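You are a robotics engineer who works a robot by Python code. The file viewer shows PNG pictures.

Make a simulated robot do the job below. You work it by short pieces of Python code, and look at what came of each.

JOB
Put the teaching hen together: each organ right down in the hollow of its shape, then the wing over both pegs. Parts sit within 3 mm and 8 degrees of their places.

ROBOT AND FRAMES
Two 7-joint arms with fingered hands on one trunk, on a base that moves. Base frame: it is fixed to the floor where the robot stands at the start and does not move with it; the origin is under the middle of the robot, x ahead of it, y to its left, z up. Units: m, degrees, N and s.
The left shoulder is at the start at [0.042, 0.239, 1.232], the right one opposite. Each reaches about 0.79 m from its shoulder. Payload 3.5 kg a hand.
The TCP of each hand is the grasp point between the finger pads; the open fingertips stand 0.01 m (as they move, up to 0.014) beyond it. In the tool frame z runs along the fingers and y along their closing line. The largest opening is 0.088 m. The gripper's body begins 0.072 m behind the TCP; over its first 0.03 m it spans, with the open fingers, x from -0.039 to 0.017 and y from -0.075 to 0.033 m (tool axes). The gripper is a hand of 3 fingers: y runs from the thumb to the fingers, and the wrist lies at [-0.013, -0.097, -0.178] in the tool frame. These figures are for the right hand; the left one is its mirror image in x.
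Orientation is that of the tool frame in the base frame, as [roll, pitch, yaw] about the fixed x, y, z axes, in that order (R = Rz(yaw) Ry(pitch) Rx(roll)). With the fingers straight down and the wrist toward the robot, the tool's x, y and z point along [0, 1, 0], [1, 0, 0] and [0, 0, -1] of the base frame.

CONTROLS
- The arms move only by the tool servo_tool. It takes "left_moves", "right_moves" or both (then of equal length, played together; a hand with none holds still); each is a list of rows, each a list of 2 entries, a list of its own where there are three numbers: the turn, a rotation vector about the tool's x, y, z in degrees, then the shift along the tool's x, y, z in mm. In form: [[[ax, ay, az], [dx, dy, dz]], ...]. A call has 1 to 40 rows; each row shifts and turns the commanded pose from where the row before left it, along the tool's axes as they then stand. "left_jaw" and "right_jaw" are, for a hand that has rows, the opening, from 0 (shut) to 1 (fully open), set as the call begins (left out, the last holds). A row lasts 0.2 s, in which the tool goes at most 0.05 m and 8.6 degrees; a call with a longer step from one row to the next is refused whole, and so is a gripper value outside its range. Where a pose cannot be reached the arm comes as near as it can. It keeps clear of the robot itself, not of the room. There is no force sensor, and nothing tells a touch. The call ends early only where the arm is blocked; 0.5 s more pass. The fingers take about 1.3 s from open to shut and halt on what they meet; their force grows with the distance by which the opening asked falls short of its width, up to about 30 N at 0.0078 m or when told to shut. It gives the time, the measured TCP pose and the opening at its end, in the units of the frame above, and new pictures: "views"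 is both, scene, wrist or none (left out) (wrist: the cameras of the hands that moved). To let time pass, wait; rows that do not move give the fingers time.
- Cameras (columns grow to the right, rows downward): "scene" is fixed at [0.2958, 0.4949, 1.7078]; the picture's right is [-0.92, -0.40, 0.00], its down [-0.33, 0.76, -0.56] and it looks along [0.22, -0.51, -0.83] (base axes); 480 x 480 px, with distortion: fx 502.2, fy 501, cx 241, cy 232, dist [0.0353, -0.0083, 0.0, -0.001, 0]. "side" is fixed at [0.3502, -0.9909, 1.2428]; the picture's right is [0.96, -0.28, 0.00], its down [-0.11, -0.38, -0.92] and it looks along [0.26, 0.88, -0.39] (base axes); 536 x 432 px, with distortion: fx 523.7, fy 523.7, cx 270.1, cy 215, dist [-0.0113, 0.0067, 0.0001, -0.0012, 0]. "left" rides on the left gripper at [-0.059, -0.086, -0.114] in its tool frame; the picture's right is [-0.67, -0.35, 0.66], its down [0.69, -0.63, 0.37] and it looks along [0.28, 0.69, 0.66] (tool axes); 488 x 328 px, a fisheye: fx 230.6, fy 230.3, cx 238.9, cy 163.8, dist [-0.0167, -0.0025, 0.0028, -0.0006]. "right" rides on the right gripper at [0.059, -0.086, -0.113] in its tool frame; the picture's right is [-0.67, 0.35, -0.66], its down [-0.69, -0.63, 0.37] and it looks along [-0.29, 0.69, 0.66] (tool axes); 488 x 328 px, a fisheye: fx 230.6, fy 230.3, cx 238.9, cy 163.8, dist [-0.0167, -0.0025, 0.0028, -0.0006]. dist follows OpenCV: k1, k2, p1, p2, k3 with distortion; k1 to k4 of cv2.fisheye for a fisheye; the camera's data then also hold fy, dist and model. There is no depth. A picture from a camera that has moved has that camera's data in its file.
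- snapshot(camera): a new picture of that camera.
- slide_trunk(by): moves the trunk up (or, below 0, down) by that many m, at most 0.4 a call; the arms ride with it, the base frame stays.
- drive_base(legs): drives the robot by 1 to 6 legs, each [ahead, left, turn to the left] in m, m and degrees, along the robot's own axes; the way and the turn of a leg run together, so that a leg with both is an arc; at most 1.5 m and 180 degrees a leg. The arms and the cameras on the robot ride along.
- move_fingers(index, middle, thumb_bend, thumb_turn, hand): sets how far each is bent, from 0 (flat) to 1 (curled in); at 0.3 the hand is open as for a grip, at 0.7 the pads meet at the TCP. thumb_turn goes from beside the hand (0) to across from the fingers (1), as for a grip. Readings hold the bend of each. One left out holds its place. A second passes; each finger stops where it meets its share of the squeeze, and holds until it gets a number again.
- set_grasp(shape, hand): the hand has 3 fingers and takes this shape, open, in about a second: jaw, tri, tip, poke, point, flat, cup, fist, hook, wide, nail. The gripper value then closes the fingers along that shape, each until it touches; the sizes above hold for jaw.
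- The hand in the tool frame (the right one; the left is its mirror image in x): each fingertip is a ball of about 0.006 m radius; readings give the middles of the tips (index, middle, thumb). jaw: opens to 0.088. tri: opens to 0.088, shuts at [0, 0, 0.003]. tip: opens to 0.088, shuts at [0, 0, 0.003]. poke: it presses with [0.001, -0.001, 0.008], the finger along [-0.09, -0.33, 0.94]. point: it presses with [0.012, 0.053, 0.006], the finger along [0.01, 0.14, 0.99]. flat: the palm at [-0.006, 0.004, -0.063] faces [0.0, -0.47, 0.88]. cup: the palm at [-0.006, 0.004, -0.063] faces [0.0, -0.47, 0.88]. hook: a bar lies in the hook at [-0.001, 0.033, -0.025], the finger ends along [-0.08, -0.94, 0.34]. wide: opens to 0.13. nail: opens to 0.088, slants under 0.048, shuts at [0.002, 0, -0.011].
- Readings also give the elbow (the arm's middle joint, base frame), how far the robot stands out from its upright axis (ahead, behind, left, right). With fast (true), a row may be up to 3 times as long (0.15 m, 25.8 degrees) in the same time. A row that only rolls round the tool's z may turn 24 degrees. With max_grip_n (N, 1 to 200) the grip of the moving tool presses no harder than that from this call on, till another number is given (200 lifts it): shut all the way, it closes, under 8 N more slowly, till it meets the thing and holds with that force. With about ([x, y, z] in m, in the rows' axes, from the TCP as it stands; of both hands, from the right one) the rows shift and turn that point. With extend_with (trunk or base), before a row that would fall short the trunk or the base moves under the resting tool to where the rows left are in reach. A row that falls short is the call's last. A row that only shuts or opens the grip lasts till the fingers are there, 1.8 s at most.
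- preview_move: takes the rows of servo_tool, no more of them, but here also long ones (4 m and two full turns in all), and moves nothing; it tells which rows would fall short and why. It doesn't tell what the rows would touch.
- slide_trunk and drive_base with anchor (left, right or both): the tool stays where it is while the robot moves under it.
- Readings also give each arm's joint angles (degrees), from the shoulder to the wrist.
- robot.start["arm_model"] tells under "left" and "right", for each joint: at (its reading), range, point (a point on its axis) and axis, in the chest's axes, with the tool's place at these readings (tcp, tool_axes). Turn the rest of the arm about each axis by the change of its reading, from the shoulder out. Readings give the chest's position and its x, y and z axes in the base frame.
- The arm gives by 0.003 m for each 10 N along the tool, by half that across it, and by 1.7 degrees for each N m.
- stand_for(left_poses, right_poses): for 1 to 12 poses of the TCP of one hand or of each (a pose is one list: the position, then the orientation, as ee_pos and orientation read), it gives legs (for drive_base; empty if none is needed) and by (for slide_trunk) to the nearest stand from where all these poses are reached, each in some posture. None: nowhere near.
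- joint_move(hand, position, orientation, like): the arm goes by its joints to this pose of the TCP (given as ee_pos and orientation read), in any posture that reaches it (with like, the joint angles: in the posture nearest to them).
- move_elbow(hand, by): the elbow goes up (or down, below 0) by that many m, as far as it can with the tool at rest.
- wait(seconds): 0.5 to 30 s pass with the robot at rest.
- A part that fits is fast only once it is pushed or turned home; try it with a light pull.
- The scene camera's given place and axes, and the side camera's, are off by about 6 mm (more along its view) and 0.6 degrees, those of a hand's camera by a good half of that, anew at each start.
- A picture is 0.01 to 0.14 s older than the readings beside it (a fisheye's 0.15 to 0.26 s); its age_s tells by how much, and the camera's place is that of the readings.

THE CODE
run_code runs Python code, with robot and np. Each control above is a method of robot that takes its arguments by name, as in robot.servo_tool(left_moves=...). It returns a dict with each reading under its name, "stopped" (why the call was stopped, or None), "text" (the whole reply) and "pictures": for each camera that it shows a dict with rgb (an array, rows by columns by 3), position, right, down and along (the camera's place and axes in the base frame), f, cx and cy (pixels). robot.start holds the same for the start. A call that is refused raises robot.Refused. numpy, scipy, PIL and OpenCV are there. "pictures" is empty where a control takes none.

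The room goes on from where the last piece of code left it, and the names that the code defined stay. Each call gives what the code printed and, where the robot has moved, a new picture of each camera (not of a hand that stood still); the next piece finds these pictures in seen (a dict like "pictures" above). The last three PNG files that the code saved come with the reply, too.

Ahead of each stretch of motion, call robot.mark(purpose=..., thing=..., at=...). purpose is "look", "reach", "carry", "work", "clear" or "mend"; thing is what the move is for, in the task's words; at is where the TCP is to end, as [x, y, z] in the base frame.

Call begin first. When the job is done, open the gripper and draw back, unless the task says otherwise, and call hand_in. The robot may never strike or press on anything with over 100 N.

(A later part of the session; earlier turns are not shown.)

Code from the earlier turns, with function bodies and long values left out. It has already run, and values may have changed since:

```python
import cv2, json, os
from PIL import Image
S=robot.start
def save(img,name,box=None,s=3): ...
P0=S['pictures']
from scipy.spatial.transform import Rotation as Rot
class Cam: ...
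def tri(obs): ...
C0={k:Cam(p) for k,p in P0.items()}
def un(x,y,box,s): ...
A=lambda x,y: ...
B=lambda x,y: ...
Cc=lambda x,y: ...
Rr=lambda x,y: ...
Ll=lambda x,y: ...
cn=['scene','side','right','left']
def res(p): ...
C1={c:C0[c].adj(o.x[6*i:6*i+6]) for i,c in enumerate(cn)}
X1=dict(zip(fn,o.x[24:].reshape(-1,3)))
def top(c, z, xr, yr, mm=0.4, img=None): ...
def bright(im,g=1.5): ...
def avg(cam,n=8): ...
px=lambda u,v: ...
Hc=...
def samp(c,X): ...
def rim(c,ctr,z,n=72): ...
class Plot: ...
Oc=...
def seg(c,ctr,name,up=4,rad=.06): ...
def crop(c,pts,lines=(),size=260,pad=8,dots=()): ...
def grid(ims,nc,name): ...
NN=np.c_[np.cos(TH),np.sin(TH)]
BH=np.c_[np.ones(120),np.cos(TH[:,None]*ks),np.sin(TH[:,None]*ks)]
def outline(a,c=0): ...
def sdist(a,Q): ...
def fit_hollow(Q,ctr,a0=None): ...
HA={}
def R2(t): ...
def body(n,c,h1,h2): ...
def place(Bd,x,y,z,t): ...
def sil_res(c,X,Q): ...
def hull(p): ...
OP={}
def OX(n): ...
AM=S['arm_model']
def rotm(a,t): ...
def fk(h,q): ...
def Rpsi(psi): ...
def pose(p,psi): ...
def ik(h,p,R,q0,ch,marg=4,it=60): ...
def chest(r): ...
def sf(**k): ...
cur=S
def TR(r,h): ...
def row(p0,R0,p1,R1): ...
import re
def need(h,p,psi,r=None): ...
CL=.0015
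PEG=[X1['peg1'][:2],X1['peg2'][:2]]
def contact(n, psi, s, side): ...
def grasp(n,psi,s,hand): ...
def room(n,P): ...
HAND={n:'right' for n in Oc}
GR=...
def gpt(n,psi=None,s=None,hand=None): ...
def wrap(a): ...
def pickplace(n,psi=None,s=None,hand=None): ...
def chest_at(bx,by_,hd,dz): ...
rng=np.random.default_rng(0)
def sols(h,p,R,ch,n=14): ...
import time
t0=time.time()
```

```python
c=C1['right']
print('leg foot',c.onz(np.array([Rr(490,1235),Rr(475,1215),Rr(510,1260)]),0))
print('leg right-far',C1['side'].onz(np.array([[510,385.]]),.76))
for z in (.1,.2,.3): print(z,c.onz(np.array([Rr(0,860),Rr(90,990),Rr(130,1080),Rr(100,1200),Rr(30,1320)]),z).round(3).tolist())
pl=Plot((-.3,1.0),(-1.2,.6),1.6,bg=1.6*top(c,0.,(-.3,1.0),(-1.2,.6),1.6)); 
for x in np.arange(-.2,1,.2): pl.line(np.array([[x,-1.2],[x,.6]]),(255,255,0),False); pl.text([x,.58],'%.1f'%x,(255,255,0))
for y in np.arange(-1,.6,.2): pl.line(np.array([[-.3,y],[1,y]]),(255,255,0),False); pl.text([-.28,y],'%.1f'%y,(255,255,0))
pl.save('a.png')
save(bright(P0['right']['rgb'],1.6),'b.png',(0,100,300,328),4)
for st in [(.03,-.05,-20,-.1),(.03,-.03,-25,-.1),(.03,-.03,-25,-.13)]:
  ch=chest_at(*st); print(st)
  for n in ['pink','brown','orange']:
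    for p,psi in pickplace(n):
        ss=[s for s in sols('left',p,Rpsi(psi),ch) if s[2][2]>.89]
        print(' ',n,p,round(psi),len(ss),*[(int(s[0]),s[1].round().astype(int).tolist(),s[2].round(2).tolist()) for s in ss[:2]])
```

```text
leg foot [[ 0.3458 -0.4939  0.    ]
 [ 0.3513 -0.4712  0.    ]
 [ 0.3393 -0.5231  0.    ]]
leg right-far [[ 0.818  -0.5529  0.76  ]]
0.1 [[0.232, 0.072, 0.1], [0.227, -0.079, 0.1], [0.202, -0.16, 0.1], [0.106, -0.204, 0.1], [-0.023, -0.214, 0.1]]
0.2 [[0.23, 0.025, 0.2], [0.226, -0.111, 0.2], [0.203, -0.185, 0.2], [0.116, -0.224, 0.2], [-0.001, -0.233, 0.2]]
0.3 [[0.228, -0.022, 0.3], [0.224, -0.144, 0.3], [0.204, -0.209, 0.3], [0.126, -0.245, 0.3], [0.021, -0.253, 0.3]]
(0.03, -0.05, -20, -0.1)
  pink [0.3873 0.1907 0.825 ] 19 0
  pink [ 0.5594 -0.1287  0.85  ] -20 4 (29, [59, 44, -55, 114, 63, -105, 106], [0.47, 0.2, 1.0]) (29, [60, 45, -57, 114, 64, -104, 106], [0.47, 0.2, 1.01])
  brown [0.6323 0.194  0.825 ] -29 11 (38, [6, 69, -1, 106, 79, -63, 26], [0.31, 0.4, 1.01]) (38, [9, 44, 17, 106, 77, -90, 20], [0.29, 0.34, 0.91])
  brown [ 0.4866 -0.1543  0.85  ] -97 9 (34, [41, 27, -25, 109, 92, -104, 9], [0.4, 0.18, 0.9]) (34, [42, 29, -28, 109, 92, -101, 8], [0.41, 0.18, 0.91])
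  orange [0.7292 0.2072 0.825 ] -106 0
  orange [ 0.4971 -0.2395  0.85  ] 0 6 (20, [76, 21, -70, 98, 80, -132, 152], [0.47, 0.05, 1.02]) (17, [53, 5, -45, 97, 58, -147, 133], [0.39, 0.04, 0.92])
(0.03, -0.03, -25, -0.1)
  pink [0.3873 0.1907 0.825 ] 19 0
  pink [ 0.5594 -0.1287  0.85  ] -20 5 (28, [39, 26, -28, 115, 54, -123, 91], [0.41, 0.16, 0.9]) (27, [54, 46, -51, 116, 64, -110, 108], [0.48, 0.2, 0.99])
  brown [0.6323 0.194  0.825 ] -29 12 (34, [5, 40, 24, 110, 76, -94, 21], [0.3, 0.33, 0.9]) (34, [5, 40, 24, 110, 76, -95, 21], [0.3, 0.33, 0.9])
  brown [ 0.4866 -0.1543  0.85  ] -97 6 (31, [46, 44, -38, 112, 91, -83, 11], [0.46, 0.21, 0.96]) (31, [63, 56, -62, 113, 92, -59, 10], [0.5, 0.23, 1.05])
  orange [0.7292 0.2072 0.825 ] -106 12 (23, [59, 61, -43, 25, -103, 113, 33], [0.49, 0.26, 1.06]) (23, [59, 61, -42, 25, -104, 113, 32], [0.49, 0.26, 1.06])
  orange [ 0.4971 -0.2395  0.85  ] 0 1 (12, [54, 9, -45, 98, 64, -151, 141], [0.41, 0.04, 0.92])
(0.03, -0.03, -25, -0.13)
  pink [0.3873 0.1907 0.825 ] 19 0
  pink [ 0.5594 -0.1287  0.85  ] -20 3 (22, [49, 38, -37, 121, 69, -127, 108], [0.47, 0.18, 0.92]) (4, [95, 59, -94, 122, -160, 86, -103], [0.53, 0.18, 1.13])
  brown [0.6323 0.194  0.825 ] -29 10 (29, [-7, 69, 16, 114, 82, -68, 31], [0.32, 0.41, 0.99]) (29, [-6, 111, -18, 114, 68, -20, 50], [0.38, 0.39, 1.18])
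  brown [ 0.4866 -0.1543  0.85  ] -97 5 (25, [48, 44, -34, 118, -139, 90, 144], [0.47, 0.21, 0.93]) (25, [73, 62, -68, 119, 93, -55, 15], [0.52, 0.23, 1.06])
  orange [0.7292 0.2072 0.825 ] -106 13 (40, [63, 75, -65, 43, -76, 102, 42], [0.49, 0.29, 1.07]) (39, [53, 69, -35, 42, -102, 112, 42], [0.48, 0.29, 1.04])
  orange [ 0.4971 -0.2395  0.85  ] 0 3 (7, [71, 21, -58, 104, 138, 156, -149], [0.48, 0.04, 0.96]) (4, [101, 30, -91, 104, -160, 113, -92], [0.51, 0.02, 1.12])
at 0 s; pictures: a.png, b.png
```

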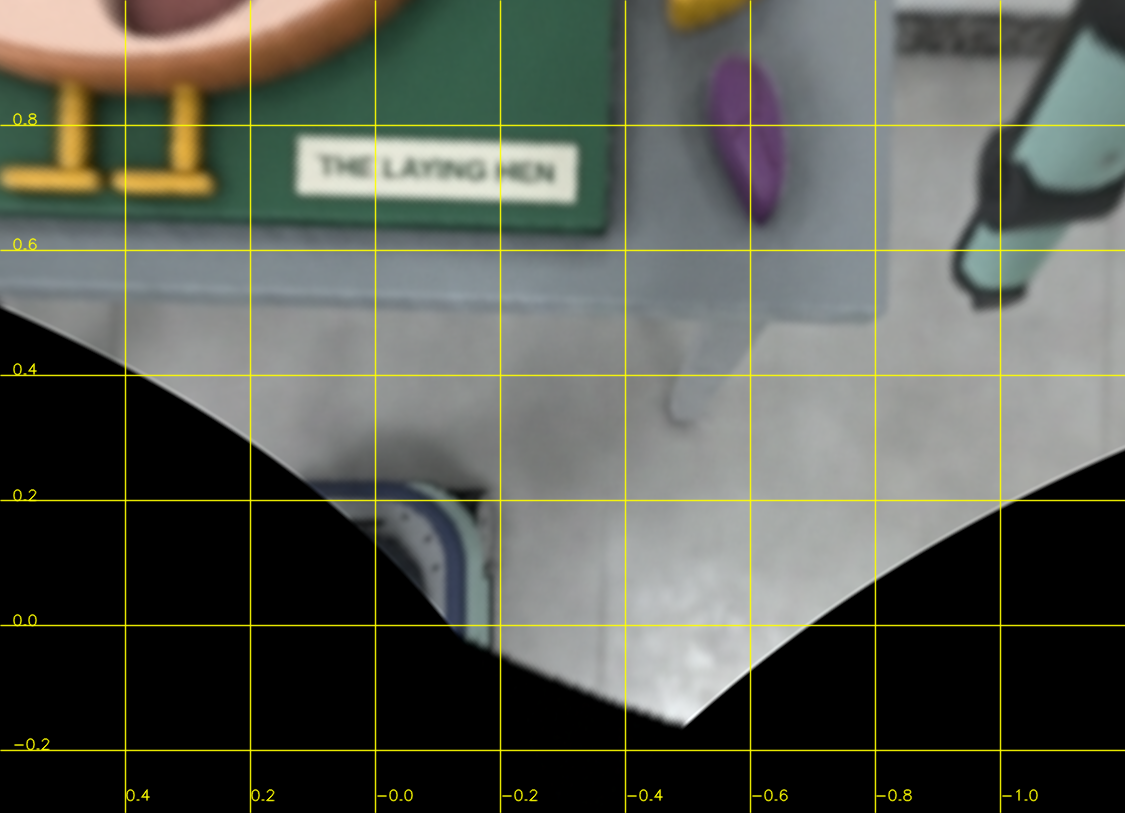

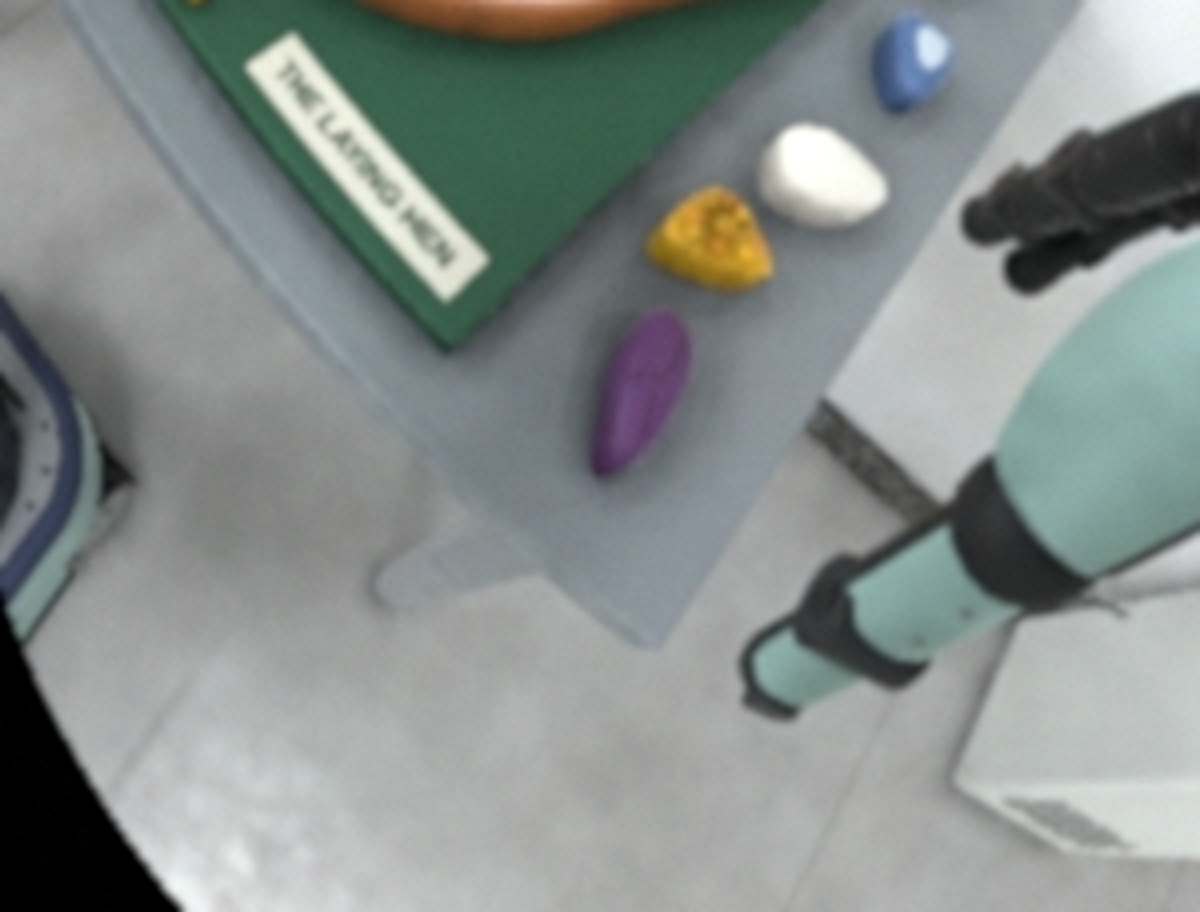

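```python
GR['tan']=(93,.009)
def virt(p,R,st,r=None):
    # a pose as the present chest would see it, were the robot at stand st
    cp,cR=chest_at(*st); c0,R0=chest(r or cur)
    return c0+R0@(cR.T@(np.array(p)-cp)), R0@cR.T@R
def prev_virt(h,wps,st):
    p0,R0=TR(cur,h); rows=[]
    for p,psi in wps:
        p1,R1=virt(p,Rpsi(psi),st); rows.append(row(p0,R0,p1,R1)); p0,R0=p1,R1
    r=robot.preview_move(**{h+'_moves':rows}); return r['text'].split('\n')[0][:420]
up=lambda p,d:np.array(p)+[0,0,d]
for st in [(.03,-.05,-20,0),(.02,-.06,-20,0),(.04,-.06,-10,0),(.05,-.06,0,0)]:
  ch=chest_at(*st); print(st); wps=[]
  for n in ['pink','brown']:
    (a,pa),(b,pb)=pickplace(n); wps+=[(up(a,.08),pa),(a,pa),(up(a,.08),pa),(up(b,.06),pb),(b,pb),(up(b,.06),pb)]
    for p,psi in pickplace(n):
        ss=[s for s in sols('left',p,Rpsi(psi),ch) if s[2][2]>.89]
        print(' ',n,p,round(psi),len(ss),*[(int(s[0]),s[1].round().astype(int).tolist(),s[2].round(2).tolist()) for s in ss[:2]])
  print(prev_virt('left',wps,st))
r=robot.preview_move(left_moves=[[[0,0,0],[0,0,50]]]); print(r.keys())
```

```text
(0.03, -0.05, -20, 0)
  pink [0.3873 0.1907 0.825 ] 19 13 (9, [-28, 22, -4, 135, 18, -91, 77], [0.04, 0.31, 0.98]) (9, [-28, 3, 5, 135, 14, -86, 55], [0.01, 0.22, 0.96])
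  pink [ 0.5594 -0.1287  0.85  ] -20 11 (24, [26, 1, -15, 90, 20, -90, 49], [0.27, 0.11, 0.96]) (22, [25, -1, -12, 90, 18, -89, 47], [0.26, 0.1, 0.96])
  brown [0.6323 0.194  0.825 ] -29 14 (60, [18, 62, -28, 83, 73, -45, 16], [0.31, 0.37, 1.09]) (60, [29, 72, -51, 84, 74, -31, 23], [0.34, 0.38, 1.14])
  brown [ 0.4866 -0.1543  0.85  ] -97 10 (57, [57, 41, -70, 86, 97, -49, -17], [0.42, 0.2, 1.11]) (55, [44, 33, -49, 86, 90, -68, -15], [0.39, 0.2, 1.05])
left hand would fall short: row 1, 3, 4 (row 1: joint 4 at its end (1 is at the shoulder); short by 0.085 m and 9.0 degrees; another posture of the arm reaches the last pose; with extend_with the robot looks for a place from which the rows are in reach)
(0.02, -0.06, -20, 0)
  pink [0.3873 0.1907 0.825 ] 19 9 (10, [-27, 17, 1, 133, 19, -89, 70], [0.03, 0.28, 0.97]) (10, [-27, 15, 2, 133, 19, -89, 67], [0.02, 0.27, 0.97])
  pink [ 0.5594 -0.1287  0.85  ] -20 13 (53, [64, 41, -82, 91, 50, -70, 103], [0.43, 0.18, 1.13]) (38, [31, 16, -28, 90, 32, -89, 63], [0.31, 0.15, 0.98])
  brown [0.6323 0.194  0.825 ] -29 12 (64, [15, 55, -17, 80, 74, -52, 8], [0.29, 0.35, 1.06]) (64, [19, 62, -29, 80, 77, -44, 11], [0.3, 0.36, 1.09])
  brown [ 0.4866 -0.1543  0.85  ] -97 13 (58, [46, 36, -52, 85, 93, -65, -18], [0.38, 0.2, 1.06]) (58, [55, 41, -68, 85, 99, -51, -19], [0.41, 0.2, 1.1])
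left hand would fall short: row 1, 3 (row 1: joint 4 at its end (1 is at the shoulder); short by 0.067 m and 7.0 degrees; another posture of the arm reaches the last pose; with extend_with the robot looks for a place from which the rows are in reach)
(0.04, -0.06, -10, 0)
  pink [0.3873 0.1907 0.825 ] 19 11 (12, [-14, 40, -20, 131, 24, -95, 93], [0.08, 0.36, 1.0]) (12, [-14, 42, -22, 131, 25, -96, 96], [0.08, 0.37, 1.0])
  pink [ 0.5594 -0.1287  0.85  ] -20 12 (42, [47, 20, -53, 83, 41, -82, 77], [0.35, 0.18, 1.03]) (41, [45, 18, -50, 83, 39, -83, 74], [0.34, 0.17, 1.02])
  brown [0.6323 0.194  0.825 ] -29 14 (67, [37, 59, -50, 76, 78, -40, 13], [0.31, 0.37, 1.1]) (41, [25, 19, 16, 76, 55, -82, -9], [0.27, 0.24, 0.98])
  brown [ 0.4866 -0.1543  0.85  ] -97 12 (44, [60, 28, -70, 78, -109, 55, 128], [0.39, 0.19, 1.09]) (42, [46, 19, -45, 77, 89, -77, -21], [0.35, 0.18, 1.03])
every row is in reach
(0.05, -0.06, 0, 0)
  pink [0.3873 0.1907 0.825 ] 19 12 (17, [-14, -3, -4, 127, 12, -88, 42], [0.01, 0.16, 0.93]) (7, [-14, -15, 3, 127, 9, -84, 27], [0.02, 0.1, 0.94])
  pink [ 0.5594 -0.1287  0.85  ] -20 12 (36, [60, 13, -69, 74, 46, -72, 79], [0.35, 0.17, 1.07]) (33, [55, 11, -62, 74, 43, -75, 74], [0.33, 0.17, 1.05])
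  brown [0.6323 0.194  0.825 ] -29 13 (64, [43, 42, -44, 67, 77, -50, 5], [0.29, 0.34, 1.07]) (64, [61, 51, -82, 67, 90, -27, 9], [0.32, 0.35, 1.15])
  brown [ 0.4866 -0.1543  0.85  ] -97 10 (40, [75, 17, -89, 67, -84, 45, 120], [0.38, 0.17, 1.14]) (39, [72, 17, -84, 67, -90, 49, 120], [0.38, 0.17, 1.13])
every row is in reach
dict_keys(['stopped', 'text', 'every row is in reach', 'left fingertips at the last pose, as now bent (base frame)', 'pictures'])
at 0 s; pictures: scene, side
```

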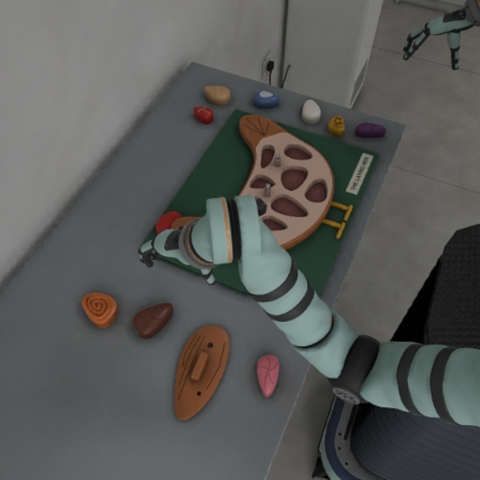

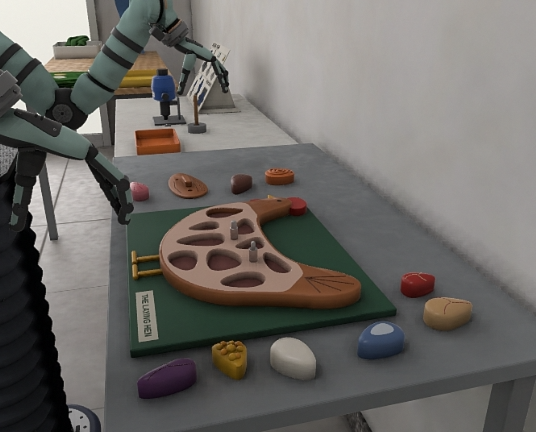

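```python
from scipy.spatial.transform import Slerp
LOG=[]
def upd(r,show=True,h=None):
    global cur
    cur=r; LOG.append({k:v for k,v in r.items() if k!='pictures'})
    if r.get('stopped'): print('STOPPED',r['stopped'])
    if show:
        for hh in ([h] if h else ['left','right']):
            o=r[hh+'_orientation']
            print(hh,r[hh+'_ee_pos'],o,'psi %.1f'%wrap(o[2]-90),'w',r[hh+'_gripper_width'],'q',r[hh+'_joint angles'],'elbow',r[hh+'_elbow'])
            if h: print('  tips',r[hh+'_fingertips'])
        print('  t',r['time_s'],'base',r['robot x, y, heading'],'chest',r['chest position'],'pitch %.1f'%np.degrees(np.arcsin(-r['chest axes'][0][2])))
    return r
def path_rows(h,wps,v=.042,w=7.5,blend=.03,r=None,slow_end=.008):
    # wps: (position, rotation matrix or psi); corners rounded, eased at both ends
    p0,R0=TR(r or cur,h); P=[p0];Rs=[R0]
    for p,R in wps: P.append(np.array(p,float)); Rs.append(Rpsi(R) if np.isscalar(R) else R)
    P=np.array(P); Q=Rot.from_matrix(np.array(Rs))
    seg_=np.array([max(np.linalg.norm(P[i+1]-P[i])/v,np.degrees((Q[i].inv()*Q[i+1]).magnitude())/w,1e-3) for i in range(len(P)-1)])
    U=np.r_[0,np.cumsum(seg_)]; u=np.linspace(0,U[-1],600); du=u[1]
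    X=np.stack([np.interp(u,U,P[:,k]) for k in range(3)],1); q=Slerp(U,Q)(np.clip(u,0,U[-1])).as_quat()
    for i in range(1,len(q)):
        if q[i]@q[i-1]<0: q[i]*=-1
    if len(P)>2 and blend>0:
        k=int(min(blend/v,seg_[0]*.8,seg_[-1]*.8)/du)
        if k>1:
            def sm(Y):
                Yp=np.vstack([2*Y[0]-Y[k:0:-1],Y,2*Y[-1]-Y[-2:-k-2:-1]]); ker=np.ones(2*k+1)/(2*k+1)
                return np.stack([np.convolve(Yp[:,j],ker,'valid') for j in range(Y.shape[1])],1)
            X=sm(X); q=sm(q)
    sp=np.minimum(1,np.minimum(np.sqrt(.09+u*.9),np.sqrt((slow_end/v)**2*.5+(U[-1]-u)*.6)))
    t=np.r_[0,np.cumsum(du/((sp[1:]+sp[:-1])/2))]; n=max(1,int(np.ceil(t[-1])))
    ui=np.interp(np.linspace(0,t[-1],n+1)[1:],t,u)
    rows=[];pp,RR=p0,R0
    for a in ui:
        p=np.array([np.interp(a,u,X[:,k]) for k in range(3)]); R=Rot.from_quat([np.interp(a,u,q[:,k]) for k in range(4)]).as_matrix()
        rows.append(row(pp,RR,p,R)); pp,RR=p,R
    return rows
def go(h,wps,jaw=None,views='wrist',check=True,extra={},**k):
    rows=path_rows(h,wps,**k)
    if check:
        pv=robot.preview_move(**{h+'_moves':rows[:40]})
        if 'every row is in reach' not in pv['text'].split('\n')[0]: print('NOT MOVED:',pv['text']); return None
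    assert len(rows)<=40,len(rows)
    kw={h+'_moves':rows,**extra}
    if views: kw['views']=views
    if jaw is not None: kw[h+'_jaw']=float(jaw)
    r=robot.servo_tool(**kw); upd(r,h=h)
    p,R=wps[-1]; R=Rpsi(R) if np.isscalar(R) else R; pm,Rm=TR(r,h)
    print('  rows',len(rows),'err mm',((pm-p)*1000).round(1),'deg',np.degrees(Rot.from_matrix(Rm@R.T).as_rotvec()).round(2))
    return r
VIEWS=[]
def shot(cam,tag,n=4):
    p=avg(cam,n); c=Cam(p); c.name=cam; c.tag=tag; c.r=dict(LOG[-1]) if LOG else S; VIEWS.append(c); return c
for k in cn:
    c=Cam(P0[k]); c.rgb=C1[k].rgb; c.name=k; c.tag='start'; c.r=S; VIEWS.append(c)
DV={k:o_ for k,o_ in zip(cn,[np.r_[C0[k].R@(C1[k].pos-C0[k].pos),Rot.from_matrix(C1[k].R@C0[k].R.T).as_rotvec()] for k in cn])}
(a,pa),(b,pb)=pickplace('pink')
robot.mark(purpose='reach',thing='pink organ (lung)',at=[float(v) for v in a])
r=upd(robot.drive_base(legs=[[.043,-.058,-10]]))
print(r['text'])
```

```text
left [0.6056, 0.0182, 1.0448] [-179.8, -0.3, 80.0] psi -10.0 w 0.0878 q [43.8, -0.6, 7.6, 104.7, 44.7, -134.3, 52.9] elbow [0.3195, 0.0999, 1.0141]
right [0.2478, -0.5849, 1.0362] [-179.8, -0.3, 80.1] psi -9.9 w 0.0875 q [-22.9, 54.5, 44.4, 128.9, 99.2, -99.0, 36.8] elbow [-0.1045, -0.5357, 1.0871]
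  t 1.7 base [0.037, -0.067, -10.0] chest [0.0292, -0.0642, 1.2299] pitch 3.6
time_s: 1.7
left_ee_pos: [0.6056, 0.0182, 1.0448]
left_orientation: [-179.8, -0.3, 80.0]
left_gripper_width: 0.0878
left_shape: jaw
left_bend: [0.3, 0.3, 0.3, 0.97]
left_fingertips: [[-0.0043, 0.0495, 0.0021], [0.0096, 0.0501, 0.0034], [0.0002, -0.0501, 0.0014]]
left_joint angles: [43.8, -0.6, 7.6, 104.7, 44.7, -134.3, 52.9]
left_elbow: [0.3195, 0.0999, 1.0141]
right_ee_pos: [0.2478, -0.5849, 1.0362]
right_orientation: [-179.8, -0.3, 80.1]
right_gripper_width: 0.0875
right_shape: jaw
right_bend: [0.3, 0.3, 0.3, 0.97]
right_fingertips: [[0.0048, 0.0492, 0.0013], [-0.0093, 0.0497, 0.0029], [-0.0003, -0.0506, 0.0017]]
right_joint angles: [-22.9, 54.5, 44.4, 128.9, 99.2, -99.0, 36.8]
right_elbow: [-0.1045, -0.5357, 1.0871]
trunk travel left (down, up): [-0.305, 0.15]
robot x, y, heading: [0.037, -0.067, -10.0]
stands out: [0.607, 0.241, 0.303, 0.569]
chest position: [0.0292, -0.0642, 1.2299]
chest axes: [[0.983, -0.1727, -0.0632], [0.1732, 0.9849, 0.0027], [0.0618, -0.0136, 0.998]]
at 2 s; pictures: scene, right, left, side
```

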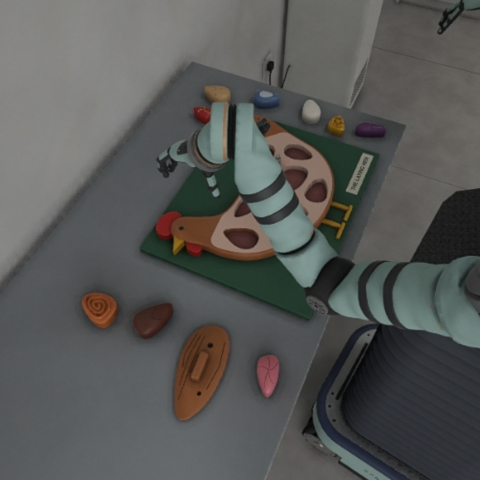

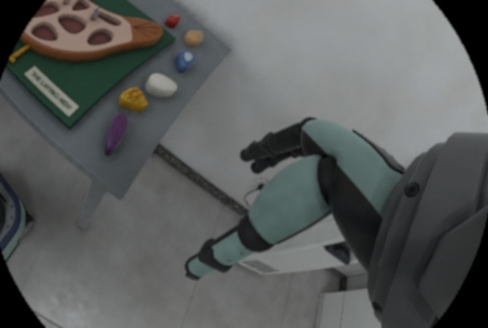

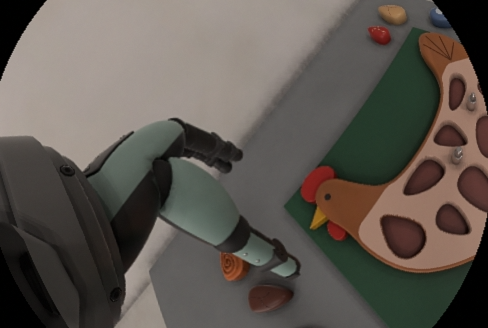

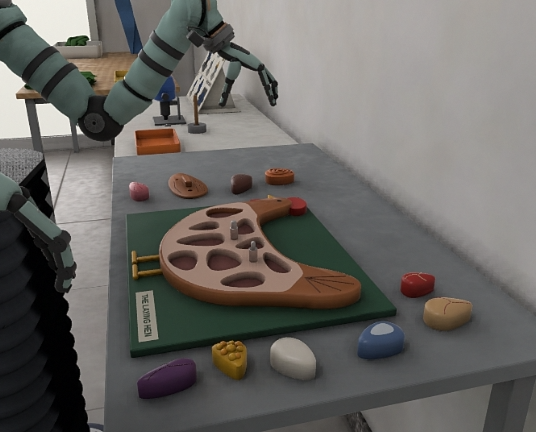

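```python
for k in cn: shot(k,'standA')
r=go('left',[(up(a,.09)+[.02,-.02,0],pa-3),(up(a,.045),pa)],jaw=.68)
```

```text
left [0.3851, 0.1913, 0.8705] [180.0, 0.0, 108.6] psi 18.6 w 0.062 q [-17.2, 22.9, -6.3, 139.0, 28.8, -104.8, 75.6] elbow [0.0466, 0.2944, 0.9596]
  tips [[-0.0045, 0.0358, 0.0042], [0.009, 0.0359, 0.0031], [0.0003, -0.0371, 0.0029]]
  t 4.6 base [0.0369, -0.0667, -10.0] chest [0.0258, -0.0609, 1.2297] pitch 3.5
  rows 10 err mm [-2.2  0.6  0.5] deg [-0.    0.   -0.03]
at 5 s; pictures: scene, left, side
```

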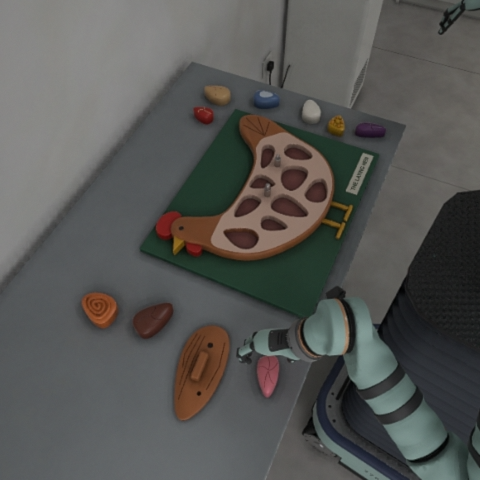

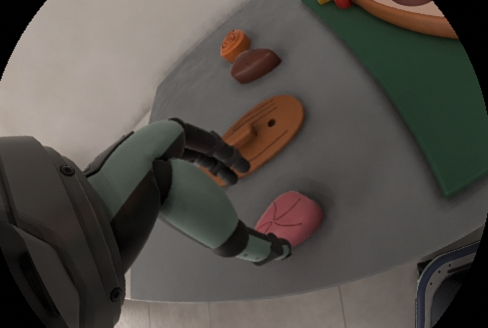

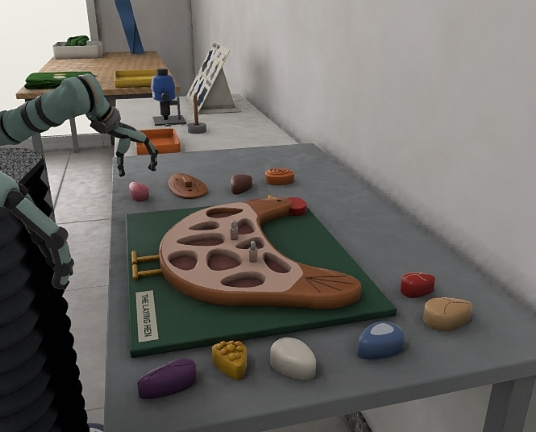

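```python
for k in ['scene','side','left']: shot(k,'prepink')
def V(name,tag): return [v for v in VIEWS if v.name==name and v.tag==tag][-1]
def cal(v): return v.adj(DV[v.name]+getattr(v,'dv',0))
def ballc(c,X,rad=.006):
    d=X-c.pos; d/=np.linalg.norm(d); a=np.cross(d,[0,0,1.]); a/=np.linalg.norm(a); b=np.cross(d,a)
    return c.proj(X+rad*(NN[::4,:1]*a+NN[::4,1:]*b))
def tipsW(r,h): p,R=TR(r,h); return p+np.array(r[h+'_fingertips'])@R.T
ims=[]
for v in [V('left','prepink'),V('left','standA'),V('right','standA')]:
    c=cal(v); T=tipsW(v.r,v.name); L=[(ballc(c,t),(0,255,0)) for t in T]
    if v.tag=='prepink': L.append((hull(c.proj(OX('pink'))),(255,255,0)))
    ims.append(crop(c,np.vstack([l[0] for l in L]),L,size=640,pad=14))
for v in [V('side','prepink'),V('scene','prepink'),V('side','standA')]:
    c=cal(v); T=tipsW(v.r,'right' if v.tag=='standA' else 'left'); L=[(ballc(c,t),(0,255,0)) for t in T]
    if v.tag=='prepink': L.append((hull(c.proj(OX('pink'))),(255,255,0)))
    ims.append(crop(c,np.vstack([l[0] for l in L]),L,size=640,pad=14))
grid(ims,3,'a.png')
```

```text
at 5 s; pictures: a.png
```

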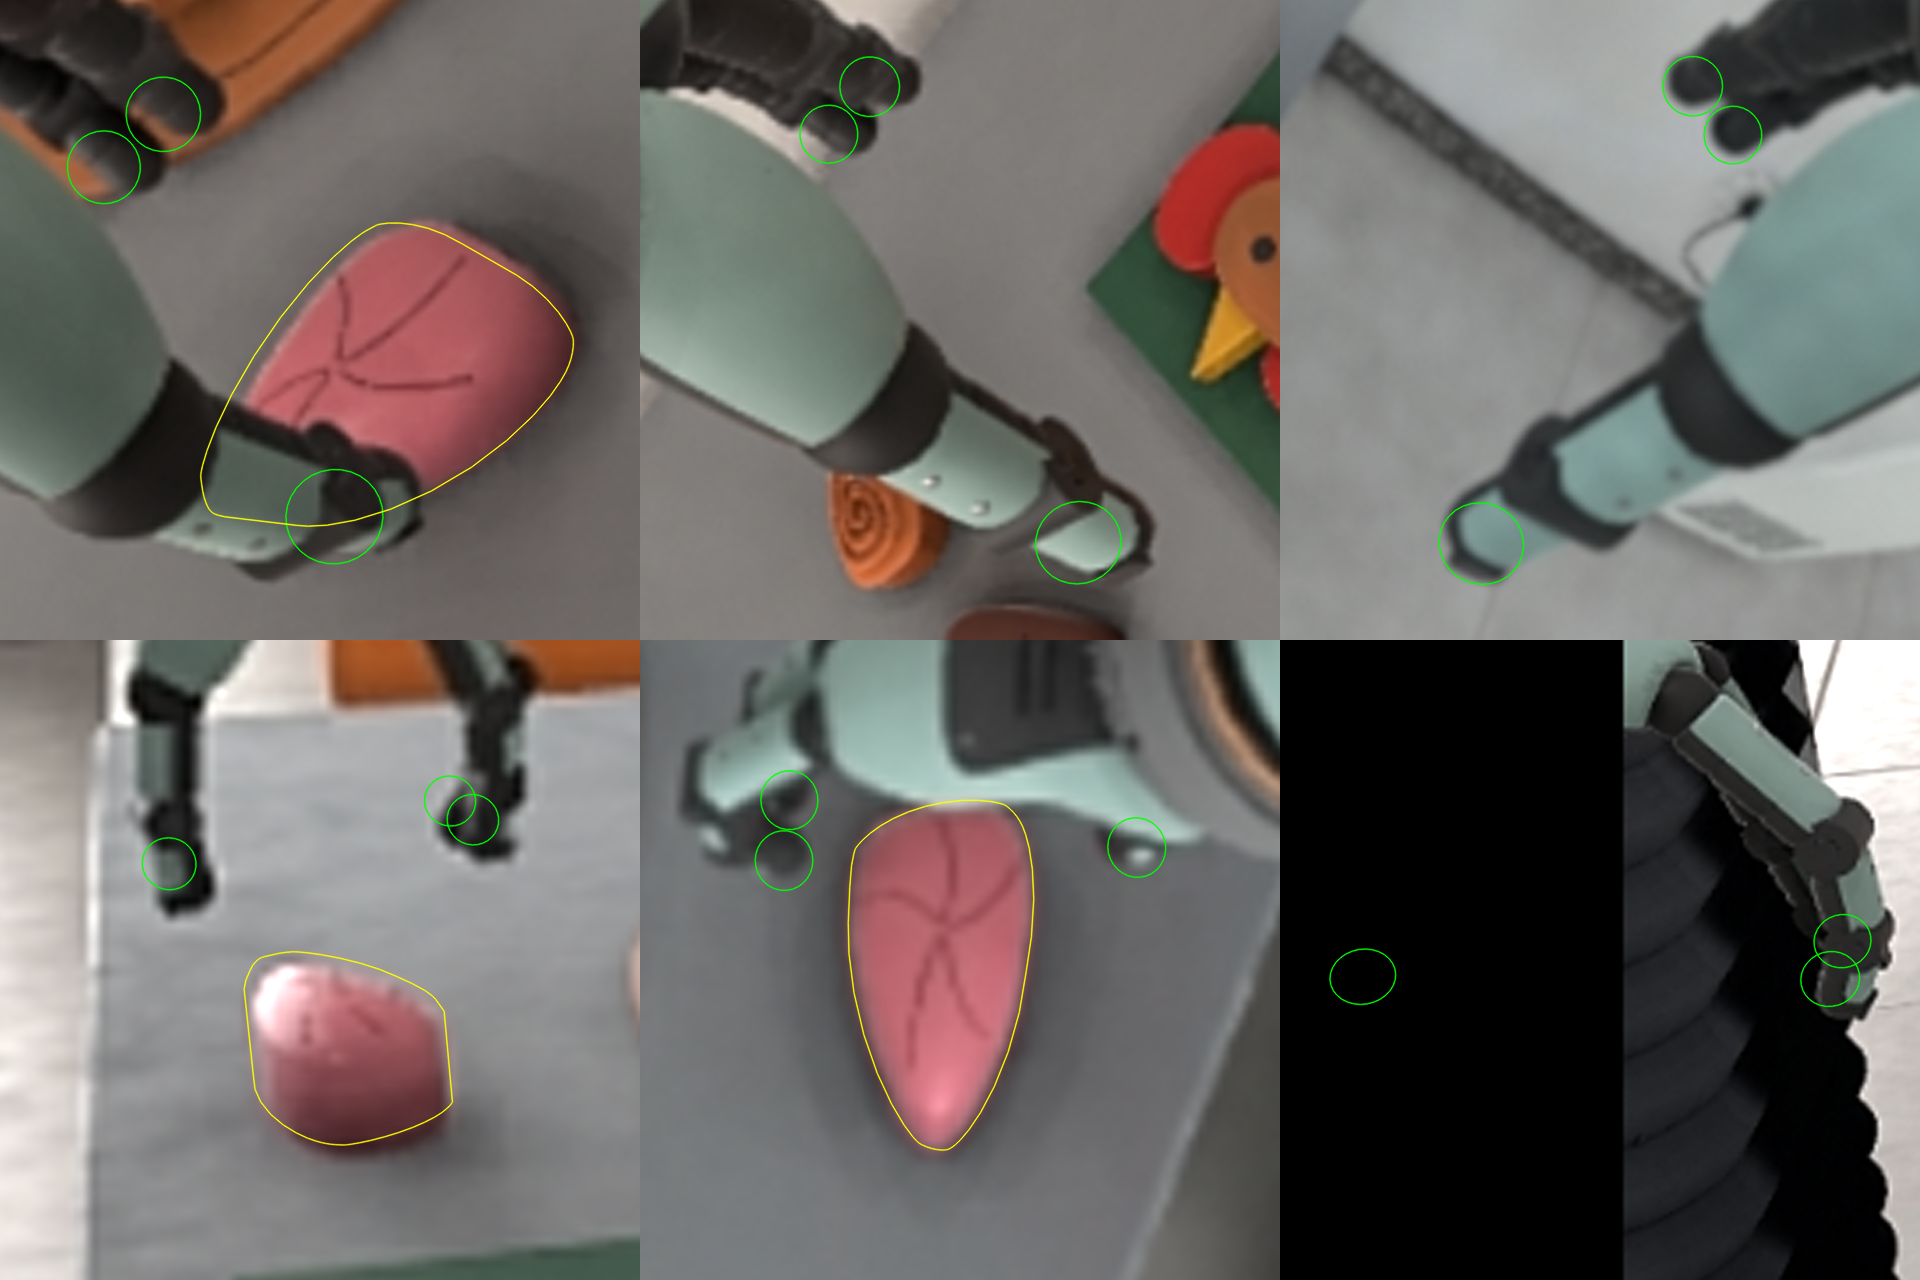

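```python
def zoom(v,box,s,g=1.5,step=10):
    x0,y0,x1,y1=box
    im=bright(cv2.resize(np.ascontiguousarray(v.rgb[y0:y1,x0:x1]).astype(np.float32),None,fx=s,fy=s,interpolation=cv2.INTER_CUBIC),g)
    for x in range(-(-x0//step)*step,x1,step):
        u=int((x-x0+.5)*s); cv2.line(im,(u,0),(u,8),(255,255,0),1); cv2.putText(im,str(x),(u-12,20),0,.4,(255,255,0),1)
    for y in range(-(-y0//step)*step,y1,step):
        u=int((y-y0+.5)*s); cv2.line(im,(0,u),(8,u),(255,255,0),1); cv2.putText(im,str(y),(10,u+4),0,.4,(255,255,0),1)
    return im
ims=[zoom(V('left','standA'),(200,130,260,190),10,2.2),zoom(V('left','prepink'),(205,140,265,200),10,2.2),zoom(V('right','standA'),(230,130,290,190),10,2.2),
     zoom(V('side','prepink'),(108,135,168,195),10,2),zoom(V('side','standA'),(35,240,95,300),10,2),zoom(V('side','start'),(95,175,155,235),10,2)]
grid(ims,3,'a.png')
ims=[zoom(V('side','standA'),(222,55,282,115),10,2),zoom(V('side','start'),(172,45,232,105),10,2),zoom(V('scene','standA'),(150,140,210,200),10,2),
     zoom(V('scene','start'),(125,225,185,285),10,2),zoom(V('scene','prepink'),(225,325,285,385),10,2),zoom(V('scene','start'),(400,20,460,80),10,2)]
grid(ims,3,'b.png')
Image.fromarray(zoom(V('left','standA'),(200,0,488,328),4,1.3,20)).save('c.png')
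```

```text
at 5 s; pictures: a.png, b.png, c.png
```

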